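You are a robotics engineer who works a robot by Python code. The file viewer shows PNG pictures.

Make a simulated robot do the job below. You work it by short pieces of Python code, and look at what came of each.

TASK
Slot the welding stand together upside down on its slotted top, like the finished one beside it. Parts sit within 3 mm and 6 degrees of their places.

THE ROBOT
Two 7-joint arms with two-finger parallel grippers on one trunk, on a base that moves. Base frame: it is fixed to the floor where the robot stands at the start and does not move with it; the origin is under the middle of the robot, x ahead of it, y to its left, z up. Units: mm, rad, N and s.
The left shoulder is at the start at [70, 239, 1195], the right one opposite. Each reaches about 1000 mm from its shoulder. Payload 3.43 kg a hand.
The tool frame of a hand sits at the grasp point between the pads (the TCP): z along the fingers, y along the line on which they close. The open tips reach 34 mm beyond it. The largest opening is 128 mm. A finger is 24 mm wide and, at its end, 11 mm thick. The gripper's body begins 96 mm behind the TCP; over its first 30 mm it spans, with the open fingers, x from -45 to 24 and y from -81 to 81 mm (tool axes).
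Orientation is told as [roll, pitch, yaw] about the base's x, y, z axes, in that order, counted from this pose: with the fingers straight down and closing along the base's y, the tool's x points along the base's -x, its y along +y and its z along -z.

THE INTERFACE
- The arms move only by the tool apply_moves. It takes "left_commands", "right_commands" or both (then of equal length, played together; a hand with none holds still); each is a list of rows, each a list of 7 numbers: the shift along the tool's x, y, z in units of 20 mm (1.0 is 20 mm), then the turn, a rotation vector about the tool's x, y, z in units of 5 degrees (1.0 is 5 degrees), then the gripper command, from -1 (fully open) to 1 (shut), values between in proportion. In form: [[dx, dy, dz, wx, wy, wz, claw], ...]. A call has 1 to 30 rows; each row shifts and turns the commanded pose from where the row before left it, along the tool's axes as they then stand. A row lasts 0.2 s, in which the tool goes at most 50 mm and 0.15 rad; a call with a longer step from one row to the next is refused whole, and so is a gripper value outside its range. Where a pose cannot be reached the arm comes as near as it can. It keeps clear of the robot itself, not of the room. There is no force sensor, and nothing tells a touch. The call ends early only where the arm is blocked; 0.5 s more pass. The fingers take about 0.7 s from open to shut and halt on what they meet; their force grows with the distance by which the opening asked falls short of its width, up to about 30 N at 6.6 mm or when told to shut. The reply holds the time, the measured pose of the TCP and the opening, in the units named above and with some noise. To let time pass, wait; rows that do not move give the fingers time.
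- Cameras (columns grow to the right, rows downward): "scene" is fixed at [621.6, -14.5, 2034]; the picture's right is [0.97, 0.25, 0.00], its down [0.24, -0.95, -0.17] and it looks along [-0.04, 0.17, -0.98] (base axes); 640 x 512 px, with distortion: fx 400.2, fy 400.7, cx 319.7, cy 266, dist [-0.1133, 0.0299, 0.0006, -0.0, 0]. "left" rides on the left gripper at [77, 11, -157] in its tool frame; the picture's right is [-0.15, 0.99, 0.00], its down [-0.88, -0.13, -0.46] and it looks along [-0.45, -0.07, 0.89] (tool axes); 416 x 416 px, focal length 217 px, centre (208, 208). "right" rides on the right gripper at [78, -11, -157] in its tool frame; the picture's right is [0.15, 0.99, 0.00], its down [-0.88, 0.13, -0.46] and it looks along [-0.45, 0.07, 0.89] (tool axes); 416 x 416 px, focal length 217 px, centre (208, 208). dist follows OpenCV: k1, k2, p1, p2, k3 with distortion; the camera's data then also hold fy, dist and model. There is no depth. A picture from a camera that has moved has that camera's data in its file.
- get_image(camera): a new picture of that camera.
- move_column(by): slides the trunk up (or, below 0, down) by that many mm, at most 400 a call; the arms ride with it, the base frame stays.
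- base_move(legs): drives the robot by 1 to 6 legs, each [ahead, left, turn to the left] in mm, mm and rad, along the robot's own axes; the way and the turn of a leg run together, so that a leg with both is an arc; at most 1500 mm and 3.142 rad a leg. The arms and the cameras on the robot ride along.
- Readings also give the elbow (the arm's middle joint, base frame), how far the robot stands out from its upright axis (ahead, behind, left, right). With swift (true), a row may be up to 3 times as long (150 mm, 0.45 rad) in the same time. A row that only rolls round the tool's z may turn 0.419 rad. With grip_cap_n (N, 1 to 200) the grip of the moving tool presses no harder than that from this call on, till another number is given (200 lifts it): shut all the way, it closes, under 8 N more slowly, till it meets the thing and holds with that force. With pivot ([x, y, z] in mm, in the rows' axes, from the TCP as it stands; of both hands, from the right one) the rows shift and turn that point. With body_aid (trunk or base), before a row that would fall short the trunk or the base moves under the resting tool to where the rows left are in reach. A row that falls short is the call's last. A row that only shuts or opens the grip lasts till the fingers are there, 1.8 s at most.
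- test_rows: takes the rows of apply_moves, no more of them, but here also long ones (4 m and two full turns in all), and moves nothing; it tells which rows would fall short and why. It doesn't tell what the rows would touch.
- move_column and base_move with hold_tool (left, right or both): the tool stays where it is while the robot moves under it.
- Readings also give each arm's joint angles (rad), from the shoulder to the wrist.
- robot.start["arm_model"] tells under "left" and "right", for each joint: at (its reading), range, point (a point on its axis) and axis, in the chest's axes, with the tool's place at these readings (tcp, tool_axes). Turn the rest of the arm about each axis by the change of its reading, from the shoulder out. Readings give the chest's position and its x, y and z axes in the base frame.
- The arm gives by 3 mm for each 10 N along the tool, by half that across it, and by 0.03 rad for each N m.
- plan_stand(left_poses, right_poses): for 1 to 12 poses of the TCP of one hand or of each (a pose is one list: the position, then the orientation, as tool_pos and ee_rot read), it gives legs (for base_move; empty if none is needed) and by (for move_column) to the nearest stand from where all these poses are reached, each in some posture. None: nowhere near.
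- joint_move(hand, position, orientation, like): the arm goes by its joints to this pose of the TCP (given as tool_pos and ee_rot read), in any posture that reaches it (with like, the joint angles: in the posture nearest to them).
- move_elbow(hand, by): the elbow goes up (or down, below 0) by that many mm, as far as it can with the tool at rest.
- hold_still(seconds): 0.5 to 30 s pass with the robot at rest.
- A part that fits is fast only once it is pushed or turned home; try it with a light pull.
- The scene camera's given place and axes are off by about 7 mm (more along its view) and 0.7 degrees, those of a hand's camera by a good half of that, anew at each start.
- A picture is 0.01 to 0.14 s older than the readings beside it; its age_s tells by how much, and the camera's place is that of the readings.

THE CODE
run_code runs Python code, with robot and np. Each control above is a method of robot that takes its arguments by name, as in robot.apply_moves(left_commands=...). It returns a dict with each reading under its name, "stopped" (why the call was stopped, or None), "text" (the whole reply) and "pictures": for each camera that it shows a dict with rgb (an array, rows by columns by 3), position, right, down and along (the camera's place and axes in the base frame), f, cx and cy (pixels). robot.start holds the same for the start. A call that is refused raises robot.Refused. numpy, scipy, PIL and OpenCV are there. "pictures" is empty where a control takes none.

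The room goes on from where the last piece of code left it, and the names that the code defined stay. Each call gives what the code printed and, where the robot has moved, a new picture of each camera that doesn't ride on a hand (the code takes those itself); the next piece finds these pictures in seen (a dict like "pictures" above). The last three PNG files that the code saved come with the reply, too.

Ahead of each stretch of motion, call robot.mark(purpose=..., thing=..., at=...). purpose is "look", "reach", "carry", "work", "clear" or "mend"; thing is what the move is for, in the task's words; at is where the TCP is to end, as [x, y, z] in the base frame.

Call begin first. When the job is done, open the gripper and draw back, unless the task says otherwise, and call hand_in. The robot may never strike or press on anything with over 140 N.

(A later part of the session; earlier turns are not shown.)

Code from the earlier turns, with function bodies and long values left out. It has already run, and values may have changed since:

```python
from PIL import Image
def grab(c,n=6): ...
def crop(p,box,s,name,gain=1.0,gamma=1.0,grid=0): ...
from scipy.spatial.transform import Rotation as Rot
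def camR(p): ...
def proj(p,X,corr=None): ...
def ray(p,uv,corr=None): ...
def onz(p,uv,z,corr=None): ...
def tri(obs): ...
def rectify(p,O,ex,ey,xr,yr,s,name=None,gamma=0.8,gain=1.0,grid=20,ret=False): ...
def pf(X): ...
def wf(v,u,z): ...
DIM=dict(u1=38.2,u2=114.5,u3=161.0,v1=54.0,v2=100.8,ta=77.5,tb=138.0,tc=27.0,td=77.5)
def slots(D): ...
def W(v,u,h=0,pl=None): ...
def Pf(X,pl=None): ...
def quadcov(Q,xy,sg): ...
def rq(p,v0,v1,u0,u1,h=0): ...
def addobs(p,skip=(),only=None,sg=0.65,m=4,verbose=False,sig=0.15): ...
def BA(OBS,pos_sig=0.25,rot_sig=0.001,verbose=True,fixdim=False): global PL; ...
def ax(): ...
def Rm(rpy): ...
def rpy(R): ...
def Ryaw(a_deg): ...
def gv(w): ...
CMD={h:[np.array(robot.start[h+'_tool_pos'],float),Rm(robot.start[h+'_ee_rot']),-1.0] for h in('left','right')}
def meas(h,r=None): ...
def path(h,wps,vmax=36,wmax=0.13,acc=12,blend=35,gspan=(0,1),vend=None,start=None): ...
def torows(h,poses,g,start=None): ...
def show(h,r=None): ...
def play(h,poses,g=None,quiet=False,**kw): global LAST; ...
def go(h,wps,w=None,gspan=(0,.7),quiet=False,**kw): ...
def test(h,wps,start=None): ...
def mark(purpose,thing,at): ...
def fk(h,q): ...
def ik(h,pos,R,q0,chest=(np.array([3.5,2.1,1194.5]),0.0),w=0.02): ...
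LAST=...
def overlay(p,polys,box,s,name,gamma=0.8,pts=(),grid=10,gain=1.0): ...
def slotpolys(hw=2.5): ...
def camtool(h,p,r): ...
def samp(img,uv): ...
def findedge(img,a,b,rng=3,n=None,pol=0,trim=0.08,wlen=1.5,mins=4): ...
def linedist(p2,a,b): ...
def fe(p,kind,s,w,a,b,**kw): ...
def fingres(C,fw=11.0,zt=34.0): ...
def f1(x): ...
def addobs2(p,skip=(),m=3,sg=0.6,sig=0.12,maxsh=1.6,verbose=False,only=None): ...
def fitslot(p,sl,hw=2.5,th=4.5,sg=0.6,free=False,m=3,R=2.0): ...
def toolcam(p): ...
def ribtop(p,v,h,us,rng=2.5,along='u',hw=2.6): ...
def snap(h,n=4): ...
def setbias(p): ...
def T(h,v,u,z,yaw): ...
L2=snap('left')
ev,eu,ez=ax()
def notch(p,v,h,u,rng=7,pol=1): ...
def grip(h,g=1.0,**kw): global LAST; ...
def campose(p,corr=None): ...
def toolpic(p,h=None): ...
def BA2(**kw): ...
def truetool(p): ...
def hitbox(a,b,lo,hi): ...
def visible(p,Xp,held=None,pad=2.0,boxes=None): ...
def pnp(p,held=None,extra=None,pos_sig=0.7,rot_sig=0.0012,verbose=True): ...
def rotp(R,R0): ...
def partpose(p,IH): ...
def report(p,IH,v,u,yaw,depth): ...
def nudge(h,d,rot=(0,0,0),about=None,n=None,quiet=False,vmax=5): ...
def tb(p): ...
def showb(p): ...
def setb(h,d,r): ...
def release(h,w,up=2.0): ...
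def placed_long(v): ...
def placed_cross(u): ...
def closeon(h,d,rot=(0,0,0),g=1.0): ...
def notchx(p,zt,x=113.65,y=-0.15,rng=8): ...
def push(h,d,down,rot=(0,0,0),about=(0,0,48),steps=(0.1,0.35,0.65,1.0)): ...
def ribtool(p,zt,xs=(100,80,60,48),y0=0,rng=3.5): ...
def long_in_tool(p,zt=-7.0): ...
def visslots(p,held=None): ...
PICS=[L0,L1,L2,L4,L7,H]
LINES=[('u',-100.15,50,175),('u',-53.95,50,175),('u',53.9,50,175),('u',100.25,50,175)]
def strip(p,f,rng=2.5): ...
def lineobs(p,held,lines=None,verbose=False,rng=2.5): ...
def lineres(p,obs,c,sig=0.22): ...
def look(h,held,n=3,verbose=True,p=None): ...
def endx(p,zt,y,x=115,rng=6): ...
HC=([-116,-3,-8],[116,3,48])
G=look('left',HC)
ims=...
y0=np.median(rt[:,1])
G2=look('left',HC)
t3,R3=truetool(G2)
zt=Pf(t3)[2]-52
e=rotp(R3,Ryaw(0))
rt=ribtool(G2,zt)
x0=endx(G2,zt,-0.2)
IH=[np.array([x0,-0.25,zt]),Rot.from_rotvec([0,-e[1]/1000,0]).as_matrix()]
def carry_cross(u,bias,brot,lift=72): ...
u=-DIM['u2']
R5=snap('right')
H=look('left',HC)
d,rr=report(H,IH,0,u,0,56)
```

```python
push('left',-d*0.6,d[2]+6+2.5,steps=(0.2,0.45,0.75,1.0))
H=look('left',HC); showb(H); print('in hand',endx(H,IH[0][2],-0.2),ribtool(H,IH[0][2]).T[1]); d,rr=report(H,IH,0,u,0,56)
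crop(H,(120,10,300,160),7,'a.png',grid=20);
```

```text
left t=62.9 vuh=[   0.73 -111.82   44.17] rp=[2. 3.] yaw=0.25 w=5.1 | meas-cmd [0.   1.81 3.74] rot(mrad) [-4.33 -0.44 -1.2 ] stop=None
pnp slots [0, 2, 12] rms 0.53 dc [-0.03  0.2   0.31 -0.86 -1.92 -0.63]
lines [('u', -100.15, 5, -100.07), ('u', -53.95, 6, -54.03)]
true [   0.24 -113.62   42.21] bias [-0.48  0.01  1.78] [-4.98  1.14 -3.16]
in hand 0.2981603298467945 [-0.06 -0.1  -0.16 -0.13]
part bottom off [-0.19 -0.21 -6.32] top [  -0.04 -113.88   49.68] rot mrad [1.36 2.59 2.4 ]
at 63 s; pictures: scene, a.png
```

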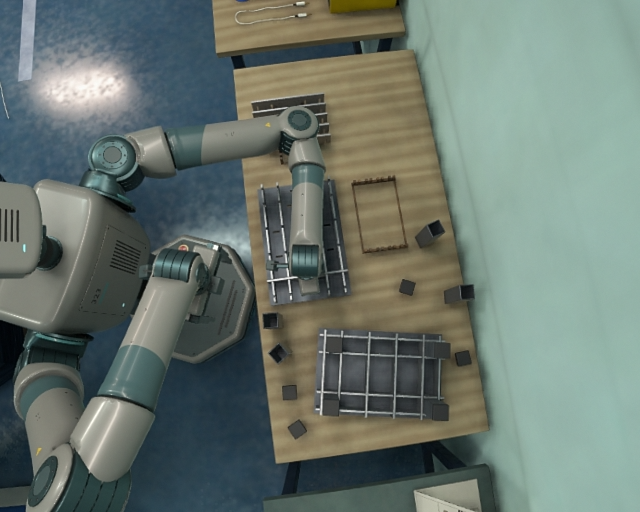

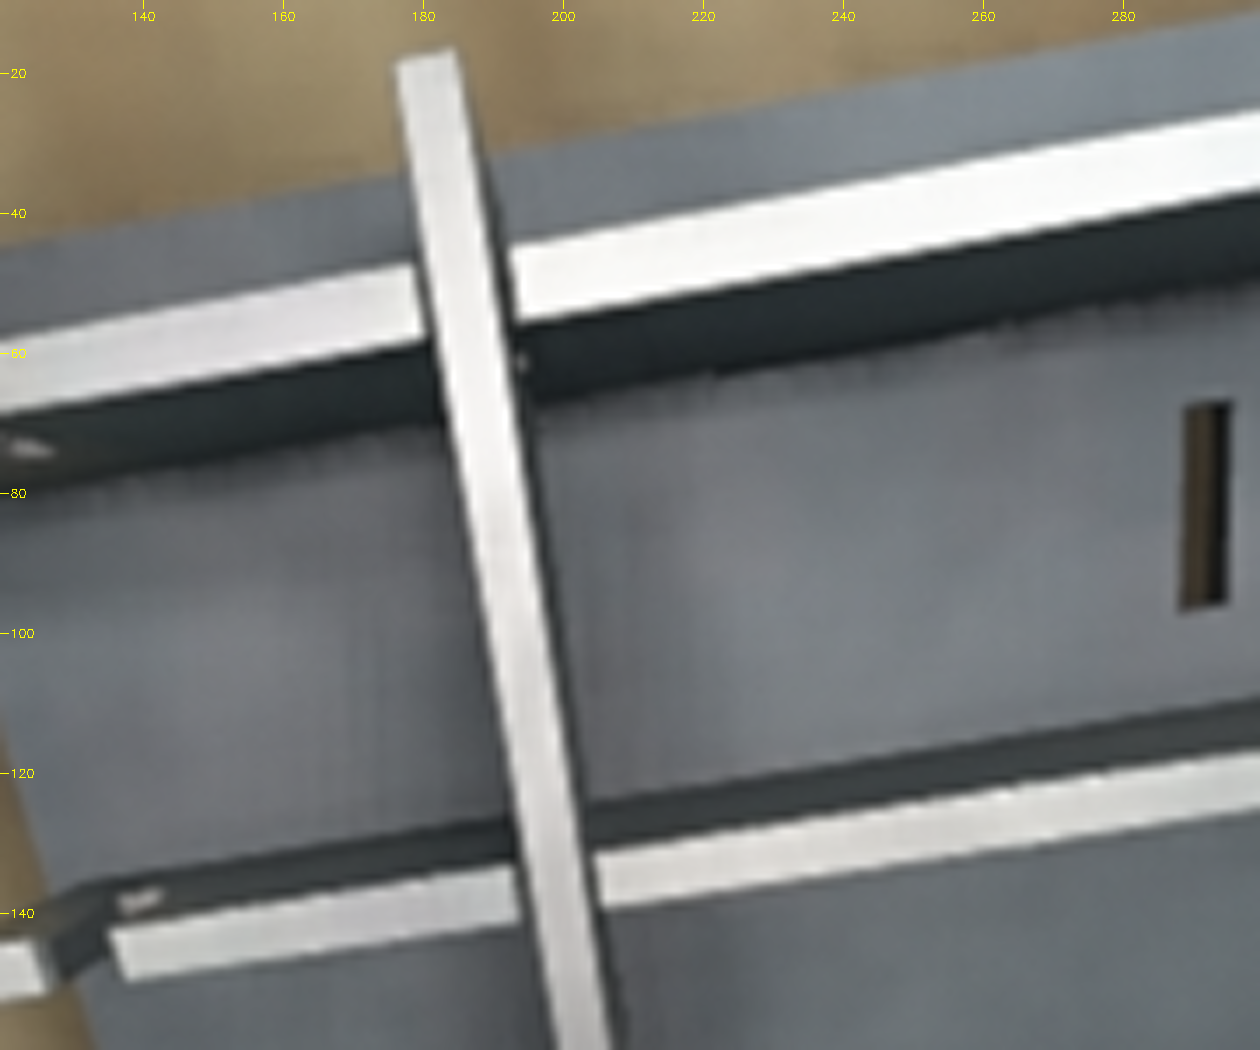

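```python
def done_cross(u):
    mark('clear','cross rib',W(0,u,105)); release('left',20,up=2.2); placed_cross(u); LINES.append(('v',u,49.8,115))
def fetch_cross(k,bias=(-0.4,-0.3,-0.7),brot=(3,3,-0.8)):
    global IH
    ur=269.9+36*k; setb('left',bias,brot); c=CMD['left']
    wps=[(c[0]+[0,0,70],c[1]),T('left',10,ur,114,0),T('left',10,ur,45,0)]
    r=test('left',wps)
    if 'short' in r['text']: raise RuntimeError('reach')
    mark('reach','cross rib',W(10,ur,45))
    go('left',wps,blend=24,vend=8)
    G=snap('left',3); PICS.append(G); showb(G); zt=Pf(truetool(G)[0])[2]-52; z0=zt
    y0=np.median(ribtool(G,zt,rng=4.5)[:,1]); n=min(2,5-k)
    if n>0:
        for it in range(2):
            y0=np.median(ribtool(G,zt,y0=y0)[:,1]); y1=np.median(ribtool(G,zt,y0=y0+36*n,xs=(90,70,50,30))[:,1]); zt-=((y1-y0)/(36.04*n)-1)*(154.7+zt)
        if n==1: zt=0.7*zt+0.3*z0
    x0=endx(G,zt,y0); print('in tool',x0,y0,zt,z0)
    if abs(y0)>4 or abs(x0)>4 or abs(zt+7)>3.5: raise RuntimeError('check')
    dz=np.clip(-7.2-zt,-1.5,1.5)
    closeon('left',[-x0*0.6,(y0+0.15)*0.9,dz*0.8])
    G2=snap('left',3); zt2=zt+dz*0.8
    if n>0:
        y1=np.median(ribtool(G2,zt2,y0=36*n,xs=(90,70,50,30))[:,1]); print('neighbour',y1)
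    e=(rotp(truetool(G2)[1],Ryaw(0))+rotp(truetool(G)[1],Ryaw(0)))/2
    x0=endx(G2,zt2,-0.2); print('gripped',LAST['left_width'],x0,zt2,e,ribtool(G2,zt2).T[1])
    IH=[np.array([x0,-0.15,zt2]),Rot.from_rotvec([0,-e[1]/1000,0]).as_matrix()]
    return G
def seat_cross(H,u):
    d,rr=report(H,IH,0,u,0,48)
    if max(abs(d[0]),abs(d[1]))>2.5: raise RuntimeError('far')
    mark('work','cross rib',W(0,u,43))
    if max(abs(d[0]),abs(d[1]))>1.1:
        nudge('left',[-d[0]*.75,-d[1]*.75,-2.5],rot=-rr*.8,about=[0,0,41]); H=look('left',HC); d,rr=report(H,IH,0,u,0,48)
    push('left',-d*0.7,d[2]+48-58.0,rot=-rr*0.9,about=[0,0,41],steps=(0.03,0.12,0.27,0.44,0.61,0.77,0.9,1.0))
    H=look('left',HC); showb(H); print('in hand',endx(H,IH[0][2],-0.2)); d,rr=report(H,IH,0,u,0,56)
    if max(abs(d[0]),abs(d[1]))>0.7 or d[2]>3.5: print('CHECK'); return H
    push('left',-d*0.7,d[2]+6+2.3,steps=(0.2,0.45,0.75,1.0))
    H=look('left',HC); showb(H); print('in hand',endx(H,IH[0][2],-0.2)); d,rr=report(H,IH,0,u,0,56); PICS.append(H)
    return H
done_cross(u)
G=fetch_cross(1)
u=-DIM['u1']
H=carry_cross(u,[-0.4,0.2,-0.2],[-4,-1,-4])
d,rr=report(H,IH,0,u,0,48)
overlay(H,slotpolys(),(0,0,416,300),3,'a.png',grid=20);
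ims=[rectify(G,W(0,x-2.5),ev,ez,(-130,150),(-20,70),4,gamma=0.6) for x in (377.9,413.9)]
Image.fromarray(np.vstack(ims)).save('b.png')
```

```text
every row is in reach
left t=67.8 vuh=[ 10.47 307.24  46.57] rp=[-1. -1.] yaw=0.25 w=19.8 | meas-cmd [0.07 1.04 0.87] rot(mrad) [2.   2.   3.58] stop=None
true [ 11.31 306.08  45.13] bias [ 0.91 -0.12 -0.57] [0.17 2.53 0.82]
in tool 0.812520838626952 -0.14258154773520015 -7.196240680833136 -6.865331200137462
left t=68.8 vuh=[  9.6  306.94  46.07] rp=[-3. -1.] yaw=0.25 w=4.6 | meas-cmd [-0.31  0.74  0.37] rot(mrad) [-0.    2.    3.57] stop=None
neighbour 72.07295482840865
gripped 4.6 -0.14667293455963204 -7.199248136166627 [-2.72 -0.27  1.61] [-0.13 -0.17 -0.18 -0.15]
every row is in reach
left t=72.7 vuh=[  1.5  -36.08  96.37] rp=[-1.  1.] yaw=0.25 w=4.6 | meas-cmd [1.25 1.87 0.87] rot(mrad) [-5.    0.26  0.38] stop=None
pnp slots [0, 10, 11, 12, 15] rms 0.43 dc [ 0.88  0.19  0.55 -0.71 -1.07 -1.19]
lines [('u', -100.15, 10, -100.15), ('u', -53.95, 10, -54.07), ('u', 53.9, 6, 53.89), ('v', -113.6, 8, -113.97)]
true [  0.1  -37.6   94.43] bias [-0.15  0.35 -1.07] [-5.39  1.13 -2.29]
in hand -0.1448415827860714 [-0.14 -0.15 -0.11 -0.15]
part bottom off [ 0.16  0.09 53.63] top [  0.26 -37.74 101.63] rot mrad [-1.39  2.13  1.71]
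at 73 s; pictures: scene, a.png, b.png
```

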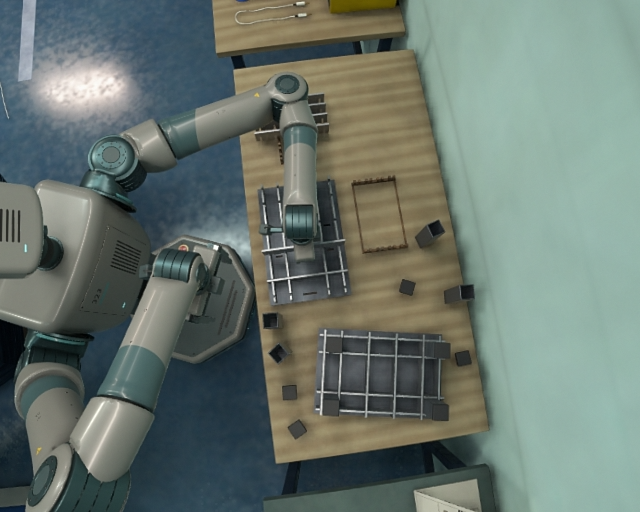

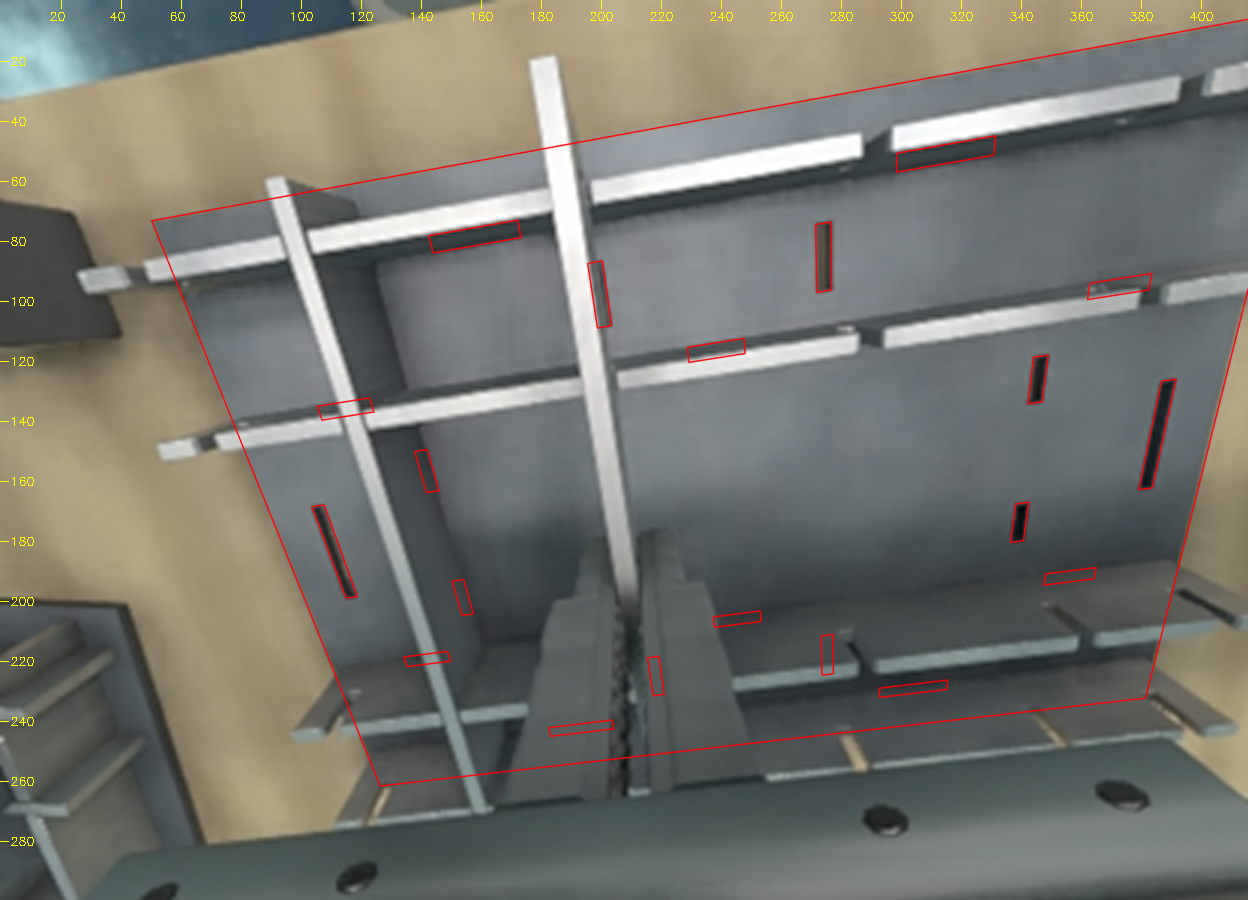

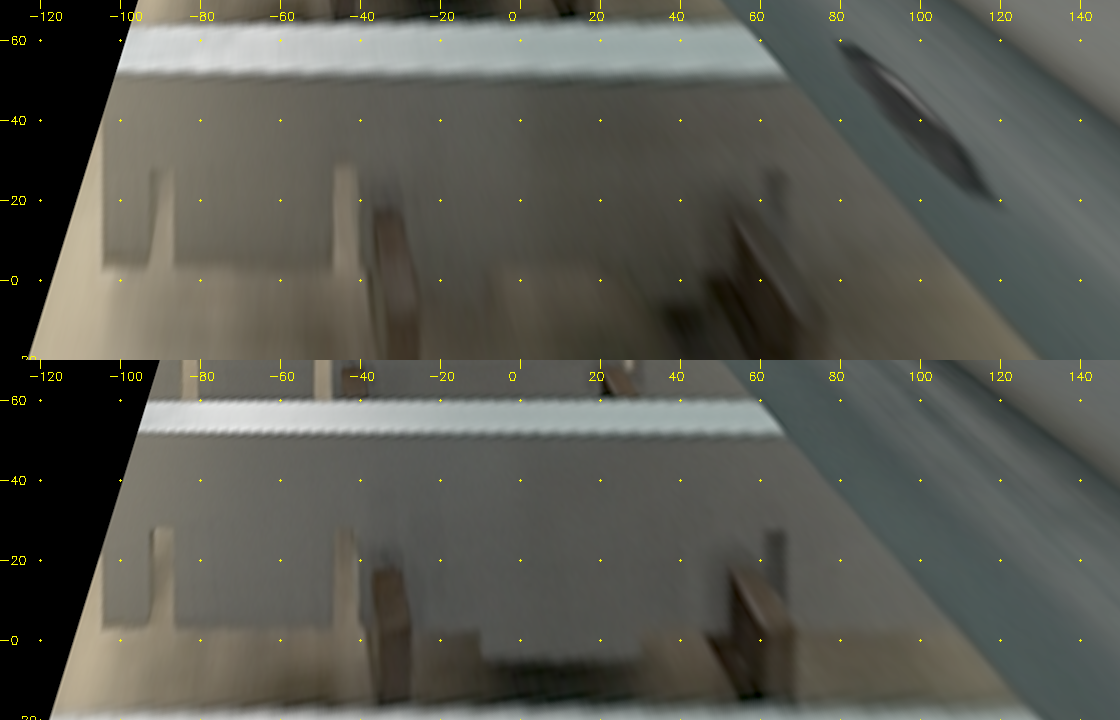

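```python
H=seat_cross(H,u)
crop(H,(60,0,380,260),4,'a.png',grid=20);
```

```text
part bottom off [ 0.16  0.09 53.63] top [  0.26 -37.74 101.63] rot mrad [-1.39  2.13  1.71]
left t=74.7 vuh=[  0.83 -37.21  54.47] rp=[-1.  1.] yaw=0.14 w=4.6 | meas-cmd [0.77 0.86 2.59] rot(mrad) [-6.25  2.19 -0.08] stop=None
pnp slots [0, 11, 12, 15] rms 0.27 dc [ 0.16  0.1   1.33 -1.29 -0.48  1.05]
lines [('u', -100.15, 9, -100.05), ('u', -53.95, 10, -53.96), ('v', -113.6, 7, -113.7)]
true [ -0.22 -37.69  52.35] bias [-0.28  0.38  0.47] [-6.12  2.38 -1.97]
in hand -0.12865006935798817
part bottom off [-0.15  0.02  3.55] top [ -0.07 -37.84  59.55] rot mrad [-0.87  1.46  0.49]
CHECK
at 75 s; pictures: scene, a.png
```

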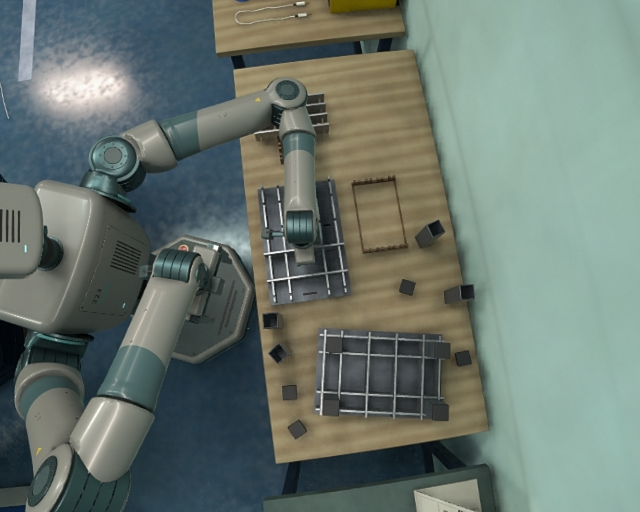

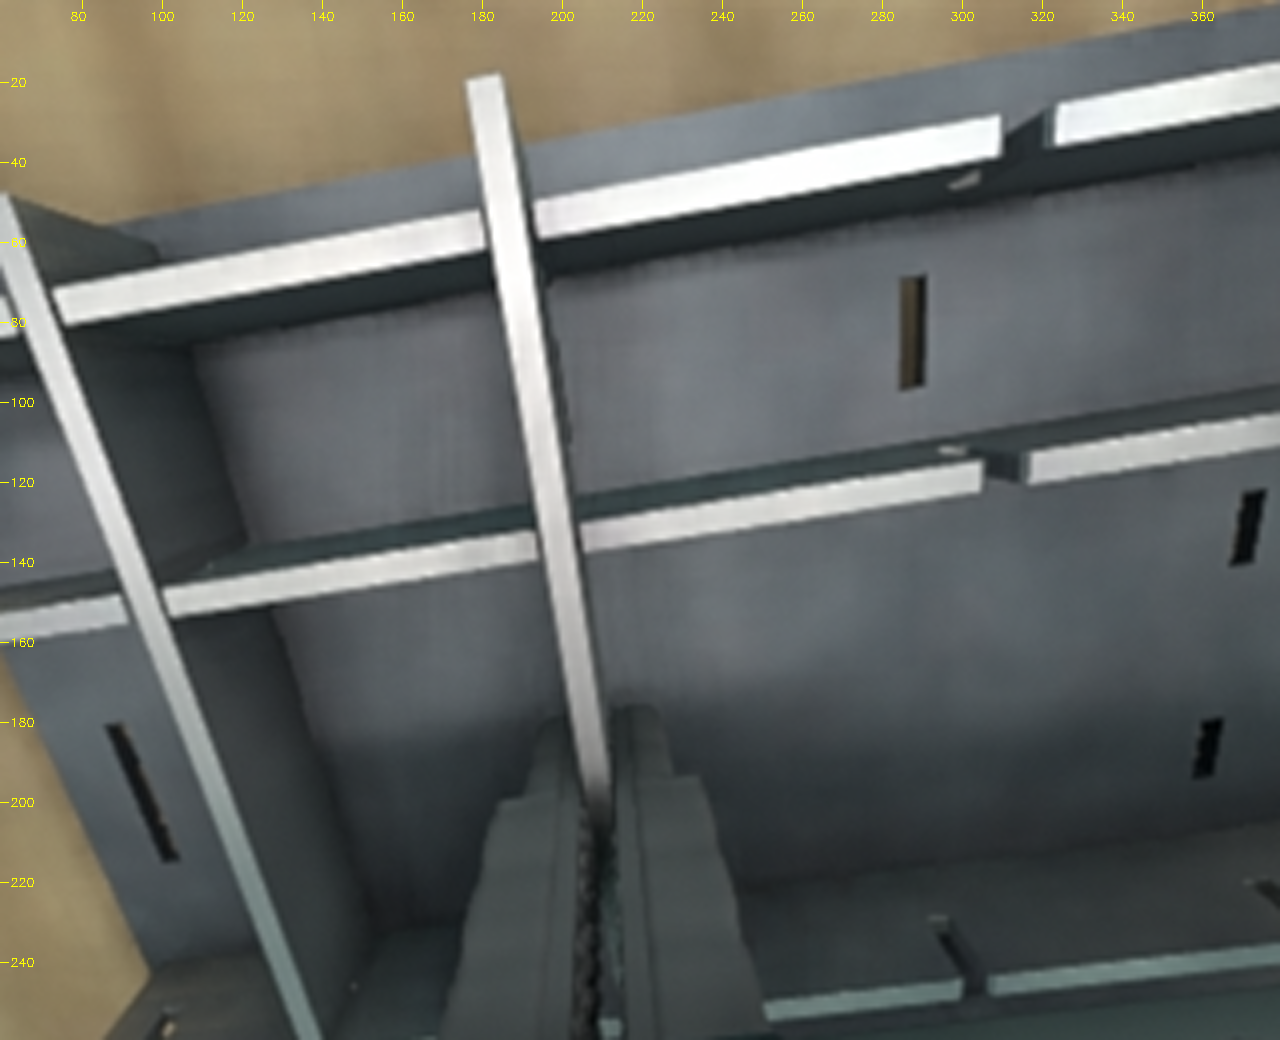

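```python
def final_push(H,u,extra=2.0):
    d,rr=report(H,IH,0,u,0,56)
    push('left',-d*0.7,d[2]+6+extra,steps=(0.2,0.45,0.75,1.0))
    H=look('left',HC); showb(H); print('in hand',endx(H,IH[0][2],-0.2)); d,rr=report(H,IH,0,u,0,56); PICS.append(H); return H
H=final_push(H,u,1.5)
```

```text
part bottom off [-0.15  0.02  3.55] top [ -0.07 -37.84  59.55] rot mrad [-0.87  1.46  0.49]
left t=75.8 vuh=[ -0.04 -35.89  43.37] rp=[-2. -5.] yaw=0.14 w=4.6 | meas-cmd [-0.2   2.19  2.54] rot(mrad) [-7.23 -3.82 -0.11] stop=None
pnp slots [0, 11, 12, 15] rms 0.22 dc [-0.14  0.15  0.21 -0.54 -0.7   1.01]
lines [('u', -100.15, 8, -100.1), ('u', -53.95, 9, -54.01), ('v', -113.6, 7, -113.63)]
true [  0.11 -37.47  42.26] bias [-0.05  0.61  1.43] [-6.81 -1.31 -3.04]
in hand -0.13067661097636574
part bottom off [ 0.37  0.21 -6.54] top [  0.24 -37.61  49.46] rot mrad [-1.57 -2.24 -0.57]
at 76 s; pictures: scene
```

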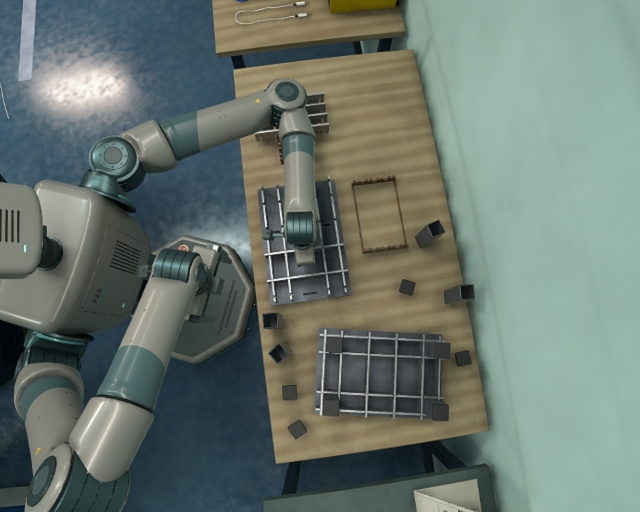

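```python
done_cross(u)
G=fetch_cross(2,bias=(0,-0.2,-0.6),brot=(1,2.5,0))
u=-DIM['u3']
H=carry_cross(u,[-0.4,0.2,-0.2],[-6,-1,-4.5])
d,rr=report(H,IH,0,u,0,48)
overlay(H,slotpolys(),(0,0,416,300),3,'a.png',grid=20);
ims=[rectify(G,W(0,x-2.5),ev,ez,(-130,150),(-20,70),4,gamma=0.6) for x in (413.9,449.9)]
Image.fromarray(np.vstack(ims)).save('b.png')
```

```text
every row is in reach
left t=80.3 vuh=[ 10.24 344.23  45.97] rp=[-0. -1.] yaw=0.02 w=19.8 | meas-cmd [0.24 2.13 0.37] rot(mrad) [1.   1.5  0.38] stop=None
true [  8.35 342.38  44.03] bias [-1.65  0.28 -1.57] [-1.75  3.39 -0.82]
in tool -0.40878512645572584 -0.6593796280976894 -7.185961685550507 -7.970774362487532
left t=81.1 vuh=[ 10.31 343.88  45.67] rp=[0. 1.] yaw=0.02 w=4.9 | meas-cmd [0.06 2.24 0.08] rot(mrad) [1.   3.5  0.38] stop=None
neighbour 71.93051466156814
gripped 4.9 -0.25097915673431714 -7.197192337110102 [-2.94  1.09 -0.82] [-0.18 -0.21 -0.22 -0.19]
every row is in reach
left t=85.8 vuh=[   1.5  -158.95   95.87] rp=[2. 3.] yaw=0.19 w=4.6 | meas-cmd [1.35 1.1  0.36] rot(mrad) [-4.01  0.91 -1.12] stop=None
pnp slots [12] rms 0.48 dc [-0.26 -0.54  0.29 -0.28 -1.93 -0.1 ]
lines [('u', -100.15, 5, -100.09), ('u', -53.95, 6, -53.87), ('u', 53.9, 6, 53.74), ('v', -113.6, 8, -113.88), ('v', -37.9, 9, -37.75)]
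true [   0.77 -159.5    94.66] bias [ 0.62  0.55 -0.84] [-4.9   4.31 -4.91]
in hand -0.25977862007044905 [-0.14 -0.14 -0.11 -0.15]
part bottom off [ 0.81  0.39 53.86] top [   1.07 -159.66  101.86] rot mrad [ 1.11  5.3  -0.43]
at 86 s; pictures: scene, a.png, b.png
```

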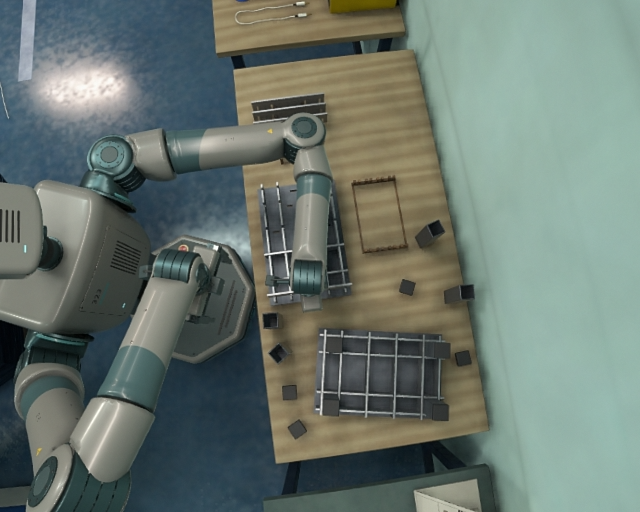

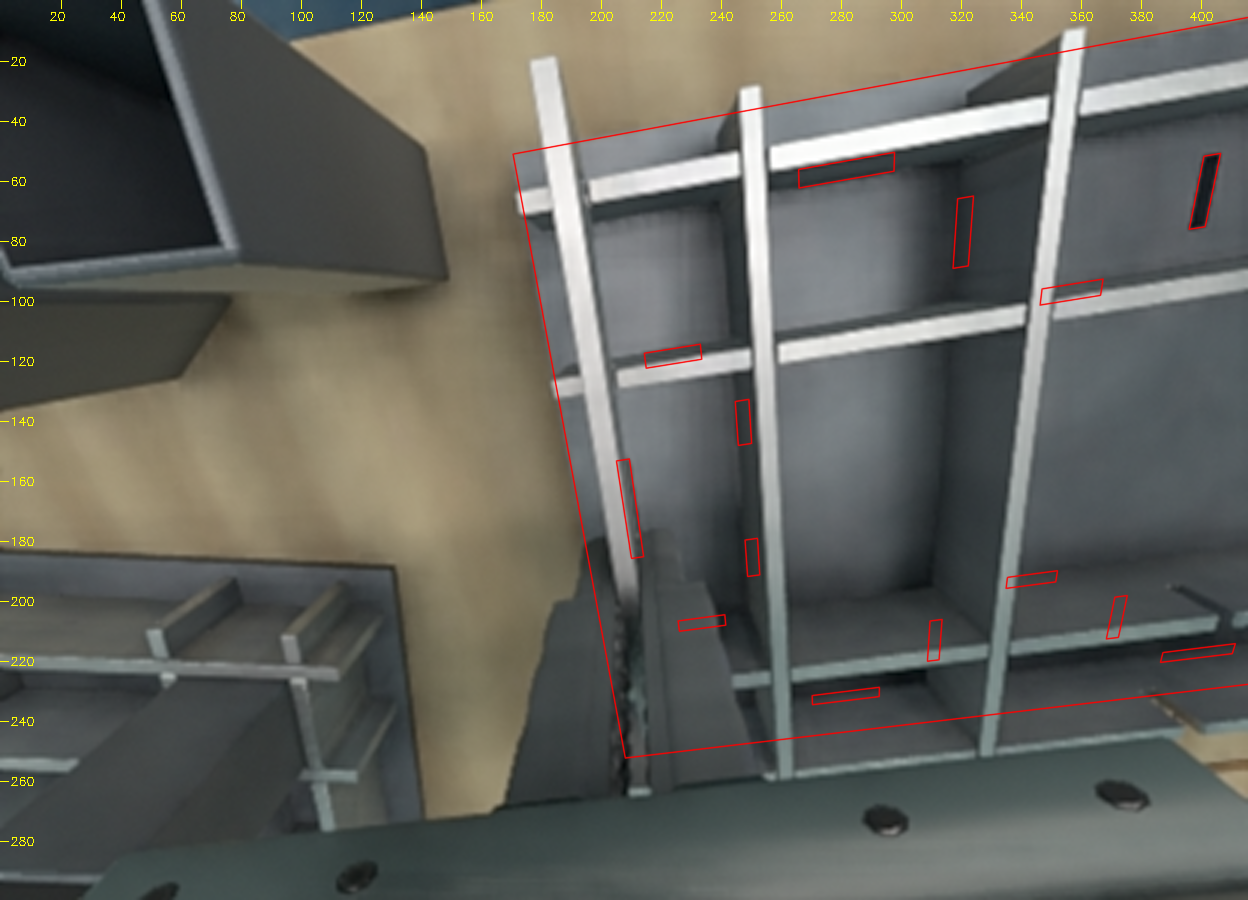

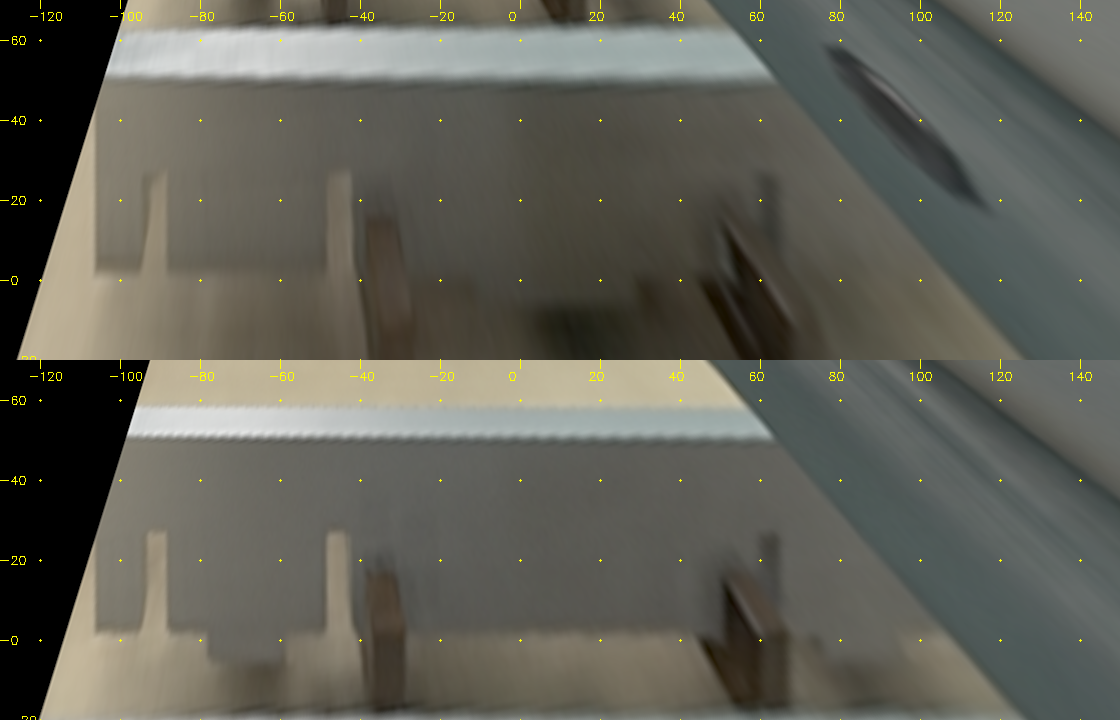

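```python
def seat_cross(H,u):
    d,rr=report(H,IH,0,u,0,48)
    if max(abs(d[0]),abs(d[1]))>2.5: raise RuntimeError('far')
    mark('work','cross rib',W(0,u,43))
    if max(abs(d[0]),abs(d[1]))>1.3:
        nudge('left',[-d[0]*.75,-d[1]*.75,-2.5],rot=-rr*.8,about=[0,0,41]); H=look('left',HC); d,rr=report(H,IH,0,u,0,48)
    push('left',-d*0.75,d[2]+48-58.0,rot=-rr*0.9,about=[0,0,41],steps=(0.03,0.12,0.27,0.44,0.61,0.77,0.9,1.0))
    H=look('left',HC); showb(H); print('in hand',endx(H,IH[0][2],-0.2)); d,rr=report(H,IH,0,u,0,56)
    if max(abs(d[0]),abs(d[1]))>0.75 or d[2]>4.5: print('CHECK'); return H
    return final_push(H,u,1.8)
H=seat_cross(H,u)
crop(H,(60,0,380,260),4,'a.png',grid=20);
```

```text
part bottom off [ 0.81  0.39 53.86] top [   1.07 -159.66  101.86] rot mrad [ 1.11  5.3  -0.43]
left t=87.9 vuh=[   0.35 -158.6    51.17] rp=[-0. -3.] yaw=0.08 w=4.6 | meas-cmd [ 1.01  1.71 -0.48] rot(mrad) [-4.98 -0.32 -3.53] stop=None
pnp slots [] rms 0.36 dc [-0.22 -0.34  1.01  0.17 -1.03  0.81]
lines [('u', -100.15, 4, -100.1), ('u', -53.95, 4, -54.0), ('v', -113.6, 7, -113.72), ('v', -37.9, 7, -37.77)]
true [  -0.75 -159.37   50.23] bias [-0.09  0.94 -1.42] [-5.36  1.21 -5.89]
in hand -0.2328377978345202
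part bottom off [-0.36  0.47  1.43] top [  -0.51 -159.51   57.43] rot mrad [-0.38 -2.56 -0.99]
part bottom off [-0.36  0.47  1.43] top [  -0.51 -159.51   57.43] rot mrad [-0.38 -2.56 -0.99]
left t=89.1 vuh=[  -0.39 -158.84   43.97] rp=[ 0. -1.] yaw=-0.04 w=4.6 | meas-cmd [0.01 1.8  1.55] rot(mrad) [-4.98  1.68 -5.52] stop=None
pnp slots [] rms 0.37 dc [-0.08  0.41  0.94  0.26 -1.08  1.03]
lines [('u', -100.15, 4, -100.08), ('u', -53.95, 4, -54.06), ('v', -113.6, 7, -113.7), ('v', -37.9, 5, -37.79)]
true [  -0.37 -159.3    41.69] bias [ 0.03  1.33 -0.72] [-2.95  2.74 -6.56]
in hand -0.22373320693658627
part bottom off [-0.06  0.65 -7.11] top [  -0.12 -159.47   48.89] rot mrad [ 2.03 -1.04 -1.67]
at 89 s; pictures: scene, a.png
```

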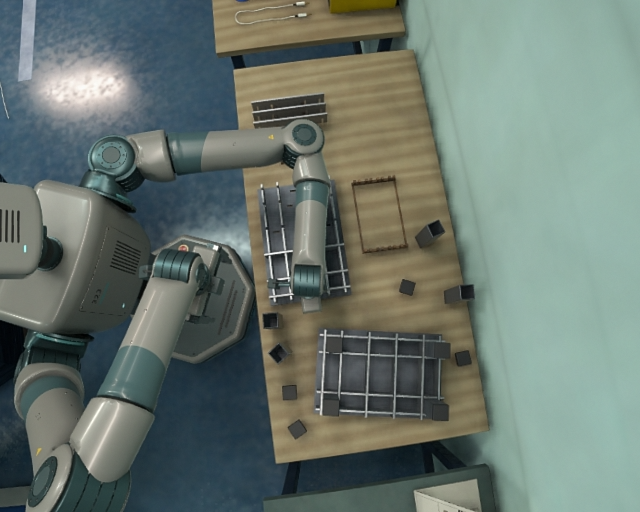

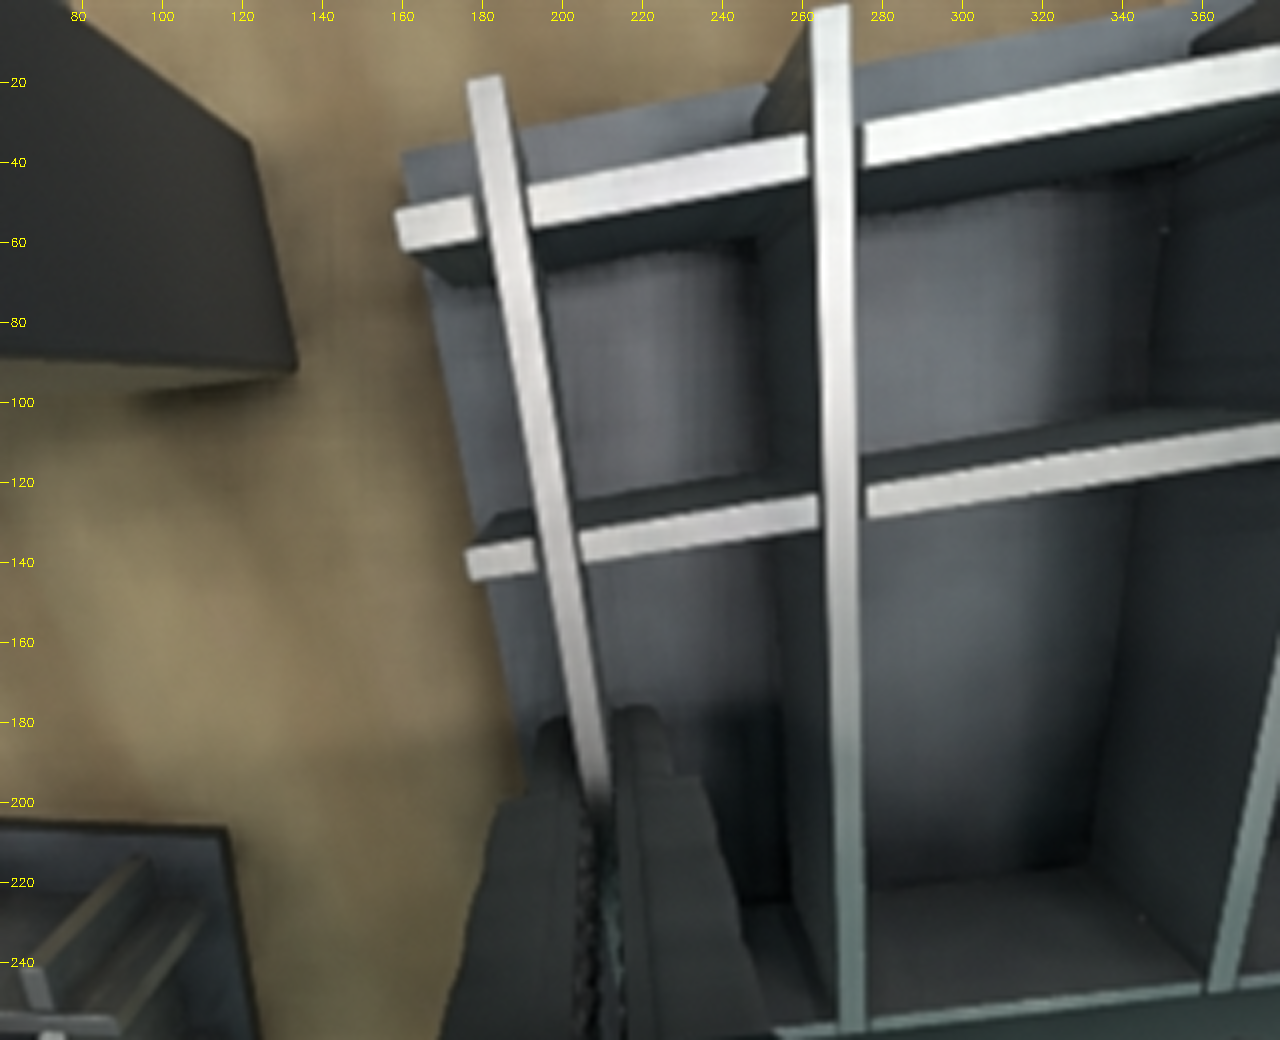

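```python
nudge('left',[0,-0.9,1.0],n=1)
H=look('left',HC); d,rr=report(H,IH,0,u,0,56); uu=Pf(partpose(H,IH)[0])[1]
mark('clear','cross rib',W(0,u,105)); release('left',20,up=1.0); placed_cross(u); LINES.append(('v',round(float(uu),2),49.8,115))
G=fetch_cross(3,bias=(-0.3,0,-0.7),brot=(0,2.5,0))
u=DIM['u2']
H=carry_cross(u,[-0.2,0.2,-0.7],[-2,2,-2])
d,rr=report(H,IH,0,u,0,48)
overlay(H,slotpolys(),(0,0,416,300),3,'a.png',grid=20);
```

```text
left t=89.7 vuh=[  -0.21 -159.45   43.97] rp=[ 2. -1.] yaw=0.08 w=4.6 | meas-cmd [0.19 2.08 0.55] rot(mrad) [-2.98  1.69 -3.52] stop=None
pnp slots [] rms 0.41 dc [-0.08 -0.19  0.55  0.56 -1.19  1.32]
lines [('u', -100.15, 3, -100.07), ('u', -53.95, 4, -54.04), ('v', -113.6, 7, -113.7), ('v', -37.9, 5, -37.8)]
part bottom off [ 0.1   0.15 -7.03] top [   0.03 -160.04   48.97] rot mrad [ 3.42 -1.32 -0.64]
every row is in reach
left t=95.4 vuh=[ 10.7  379.75  46.27] rp=[ 2. -1.] yaw=0.19 w=20.0 | meas-cmd [0.4  1.85 0.57] rot(mrad) [2.   1.5  3.38] stop=None
true [  9.27 379.04  44.81] bias [-1.03  1.14 -0.89] [0.96 4.43 1.13]
in tool -0.21353100762392785 -1.1798861665383105 -7.19321109354531 -7.19223716681222
left t=96.3 vuh=[ 12.51 378.91  45.17] rp=[ 0. -1.] yaw=0.19 w=4.8 | meas-cmd [ 2.09  1.94 -0.53] rot(mrad) [-0.    1.5   3.38] stop=None
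neighbour 71.95079653277752
gripped 4.8 0.7118157956388842 -7.198642218709062 [0.7  1.96 0.75] [-0.09 -0.13 -0.15 -0.15]
every row is in reach
left t=99.7 vuh=[  1.74 116.15  97.87] rp=[2. 1.] yaw=0.19 w=4.8 | meas-cmd [0.83 2.6  1.87] rot(mrad) [-0.    1.05  1.38] stop=None
pnp slots [10, 12] rms 0.37 dc [-0.45  1.21  0.42 -0.34  0.33  0.38]
lines [('u', -100.15, 7, -100.1), ('u', -53.95, 8, -53.89), ('u', 53.9, 6, 53.79), ('v', -113.6, 3, -113.78), ('v', -37.9, 9, -37.9)]
true [  0.97 115.67  96.68] bias [0.06 2.12 0.68] [-0.2   1.85 -1.37]
in hand 0.7060549567000294 [-0.13 -0.15 -0.14 -0.14]
part bottom off [ 0.28  2.   55.88] top [  0.27 115.51 103.88] rot mrad [ 1.8  -0.15  0.63]
at 100 s; pictures: scene, a.png
```

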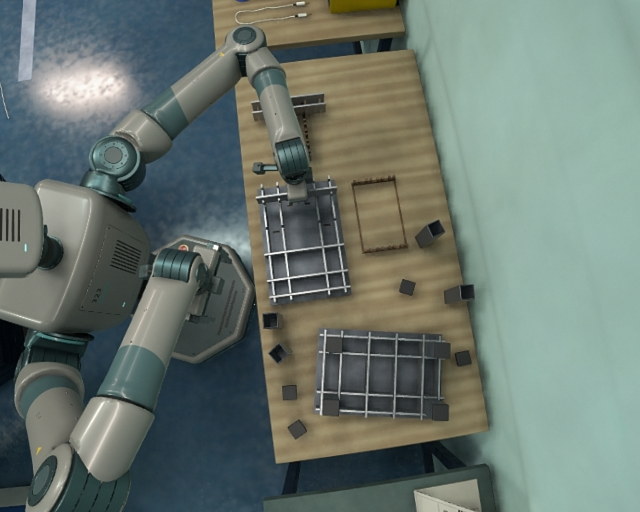

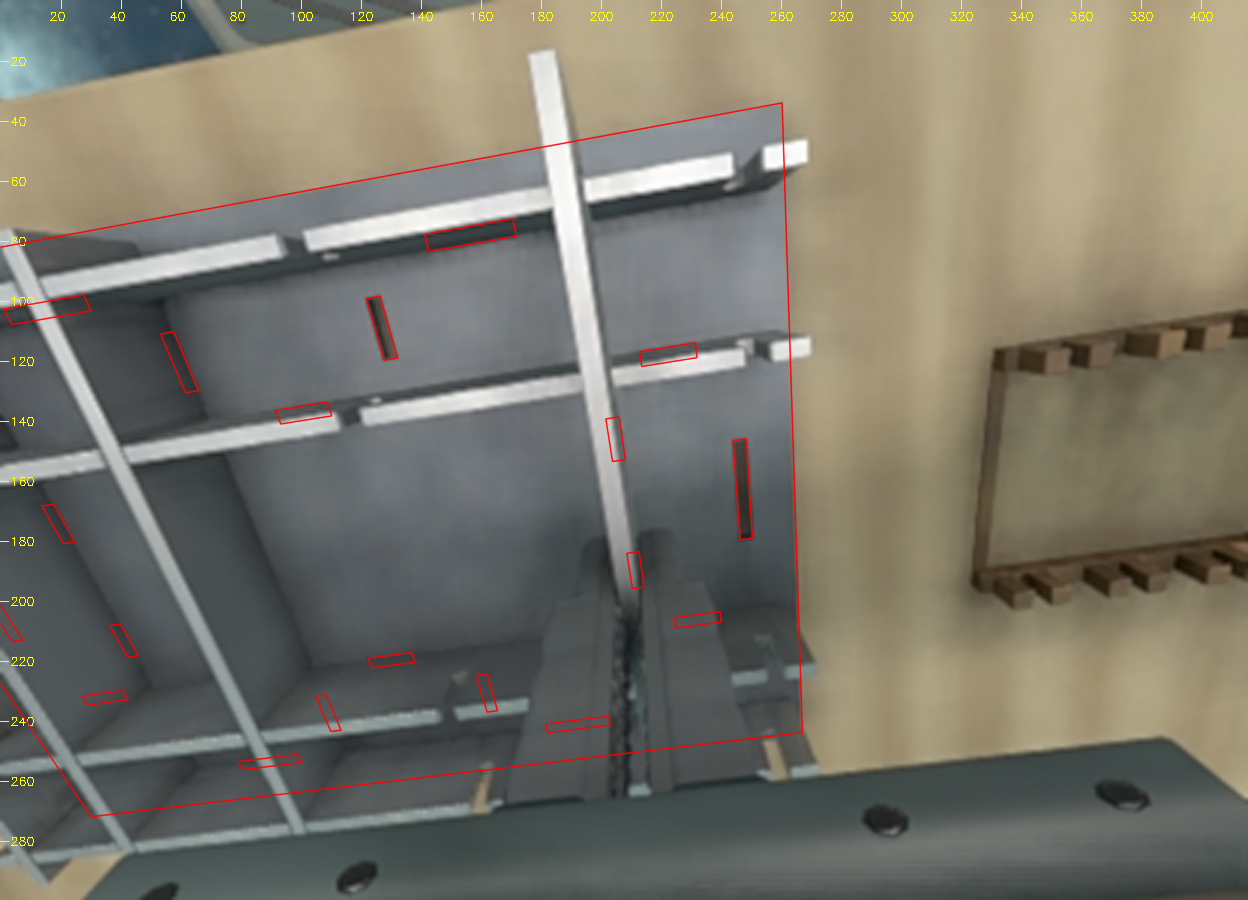

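```python
u=113.45
H=seat_cross(H,u)
crop(H,(60,0,380,260),4,'a.png',grid=20);
```

```text
part bottom off [ 0.28  2.15 55.88] top [  0.27 115.51 103.88] rot mrad [ 1.8  -0.15  0.63]
left t=100.5 vuh=[  1.08 113.19  95.57] rp=[ 2. -1.] yaw=0.19 w=4.8 | meas-cmd [0.37 1.19 2.07] rot(mrad) [ 1.45 -1.07  1.88] stop=None
pnp slots [10, 12] rms 0.33 dc [-0.66  0.54  0.22  0.86  0.72 -0.63]
lines [('u', -100.15, 7, -100.1), ('u', -53.95, 8, -53.9), ('u', 53.9, 6, 53.83), ('v', -113.6, 3, -113.79), ('v', -37.9, 9, -37.86)]
part bottom off [-0.13  0.23 52.58] top [ -0.15 113.61 100.58] rot mrad [ 1.38 -0.35  0.64]
left t=102.6 vuh=[  1.58 114.17  51.77] rp=[ 2. -3.] yaw=0.19 w=4.8 | meas-cmd [0.76 2.29 0.85] rot(mrad) [ 2.69 -3.39  2.46] stop=None
pnp slots [10, 12] rms 0.31 dc [0.03 0.13 0.98 0.47 0.28 0.  ]
lines [('u', -100.15, 5, -100.21), ('u', -53.95, 7, -53.95), ('v', -37.9, 4, -38.0)]
true [  0.51 113.33  50.79] bias [-0.31  1.45 -0.13] [ 2.71 -1.08 -0.51]
in hand 0.7068298027537452
part bottom off [-0.06 -0.17  1.99] top [ -0.21 113.17  57.99] rot mrad [ 2.02 -2.64  0.41]
part bottom off [-0.06 -0.17  1.99] top [ -0.21 113.17  57.99] rot mrad [ 2.02 -2.64  0.41]
left t=103.6 vuh=[  1.64 114.58  43.77] rp=[ 2. -1.] yaw=0.19 w=4.8 | meas-cmd [0.78 2.58 2.63] rot(mrad) [ 2.69 -1.39  2.46] stop=None
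pnp slots [10, 12] rms 0.27 dc [-0.34 -0.04  1.12  0.16 -0.33  0.58]
lines [('u', -100.15, 5, -100.17), ('u', -53.95, 6, -53.93), ('v', -37.9, 3, -37.94)]
true [  0.48 113.32  42.81] bias [-0.38  1.32  1.68] [ 2.48 -0.16  0.04]
in hand 0.7049275272557907
part bottom off [-0.13 -0.19 -5.99] top [ -0.23 113.16  50.01] rot mrad [ 1.8  -1.73  0.96]
at 104 s; pictures: scene, a.png
```

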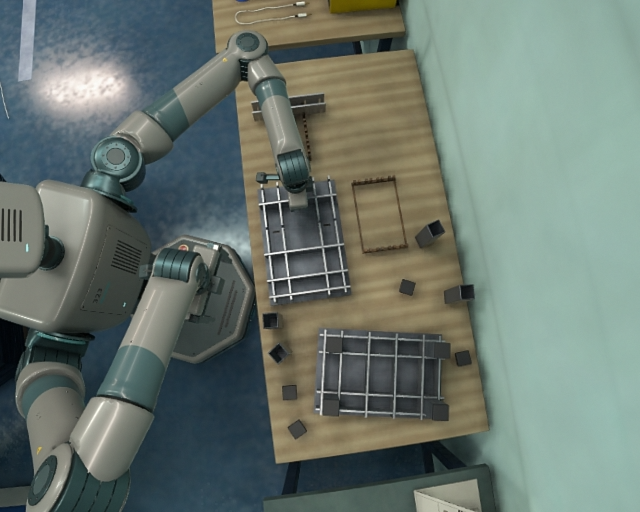

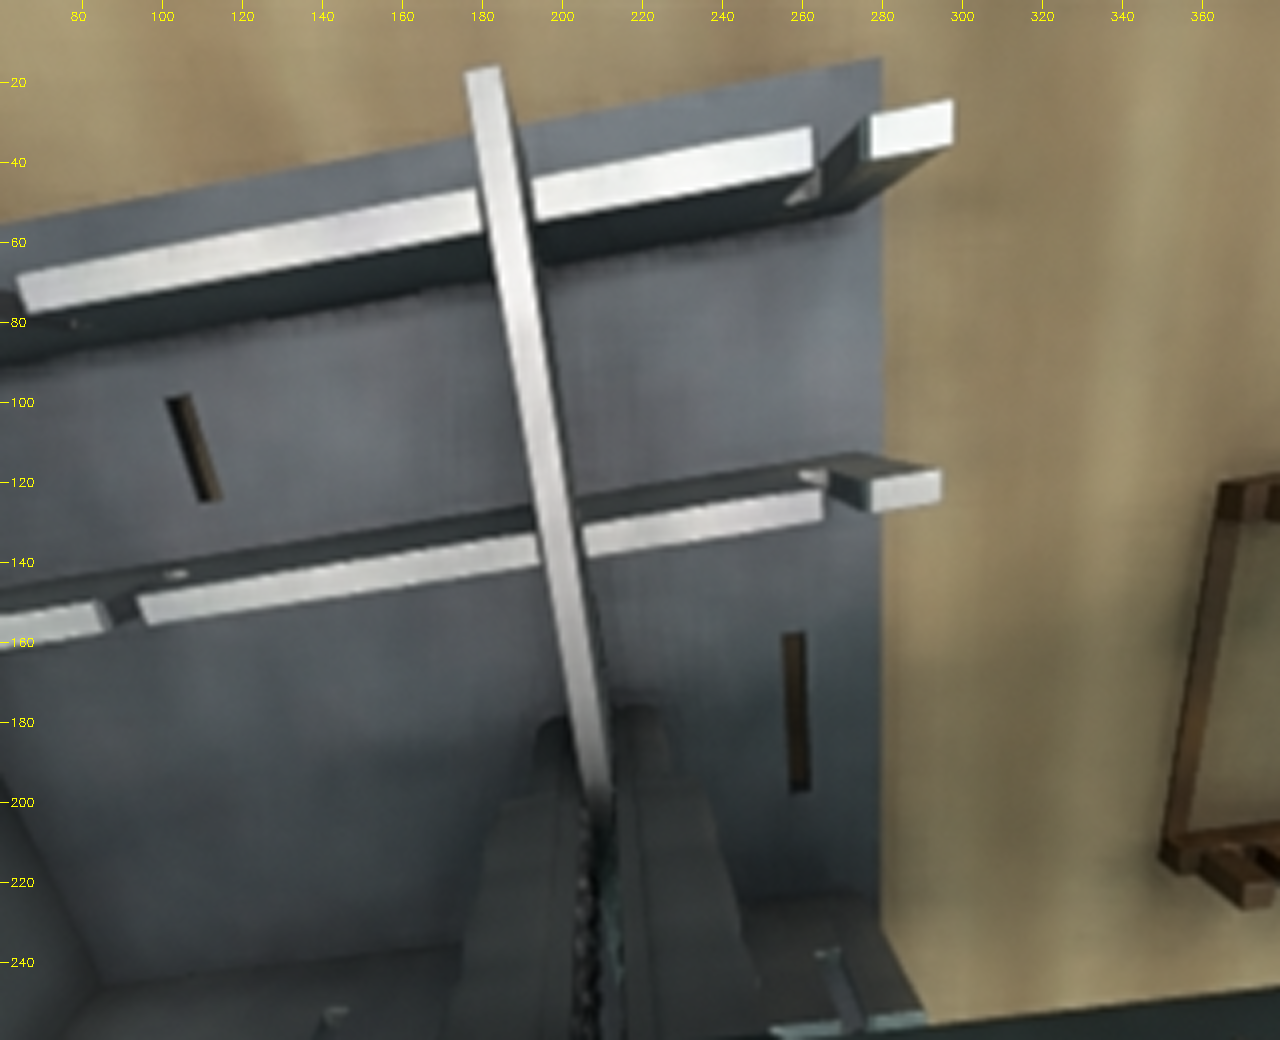

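```python
done_cross(113.2)
G=fetch_cross(4,bias=(-0.3,0.7,-0.7),brot=(1,3,0.5))
u=160.1
H=carry_cross(u,[-0.2,1.4,-0.2],[1,1,-1])
d,rr=report(H,IH,0,u,0,48)
overlay(H,slotpolys(),(0,0,416,300),3,'a.png',grid=20);
```

```text
every row is in reach
left t=107.8 vuh=[ 10.92 416.02  46.57] rp=[-2. -2.] yaw=0.02 w=19.6 | meas-cmd [0.62 2.82 0.87] rot(mrad) [-1.    1.    0.88] stop=None
true [  8.54 415.67  45.04] bias [-1.76  2.47 -0.66] [-0.66  0.93 -0.72]
in tool 0.015587809693101917 -1.6137061340052365 -7.388403890848752 -6.955461851268865
left t=108.9 vuh=[ 10.31 415.3   46.57] rp=[-2. -2.] yaw=0.02 w=4.9 | meas-cmd [0.02 3.41 0.72] rot(mrad) [-1.    1.    0.88] stop=None
neighbour 35.81019018951896
gripped 4.9 -0.2740844429010423 -7.237680778169751 [-2.22 -1.44 -0.62] [-0.15 -0.16 -0.19 -0.15]
every row is in reach
left t=112.3 vuh=[  0.97 160.37  97.47] rp=[-2. -2.] yaw=0.02 w=5.1 | meas-cmd [1.05 1.52 2.  ] rot(mrad) [-1.    0.44 -0.62] stop=None
pnp slots [12] rms 0.3 dc [ 1.01 -0.14  0.08 -0.06  0.51  0.35]
lines [('u', -100.15, 5, -100.07), ('u', -53.95, 7, -53.82), ('u', 53.9, 8, 53.78), ('v', -37.9, 6, -38.02), ('v', 113.2, 5, 113.18)]
true [  0.35 159.89  96.36] bias [0.43 1.04 0.9 ] [-3.13  2.57 -1.22]
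in hand -0.26751604460429235 [-0.09 -0.12 -0.1  -0.15]
part bottom off [ 0.55 -0.52 55.6 ] top [  0.63 159.77 103.6 ] rot mrad [-4.13  1.57 -0.22]
at 112 s; pictures: scene, a.png
```

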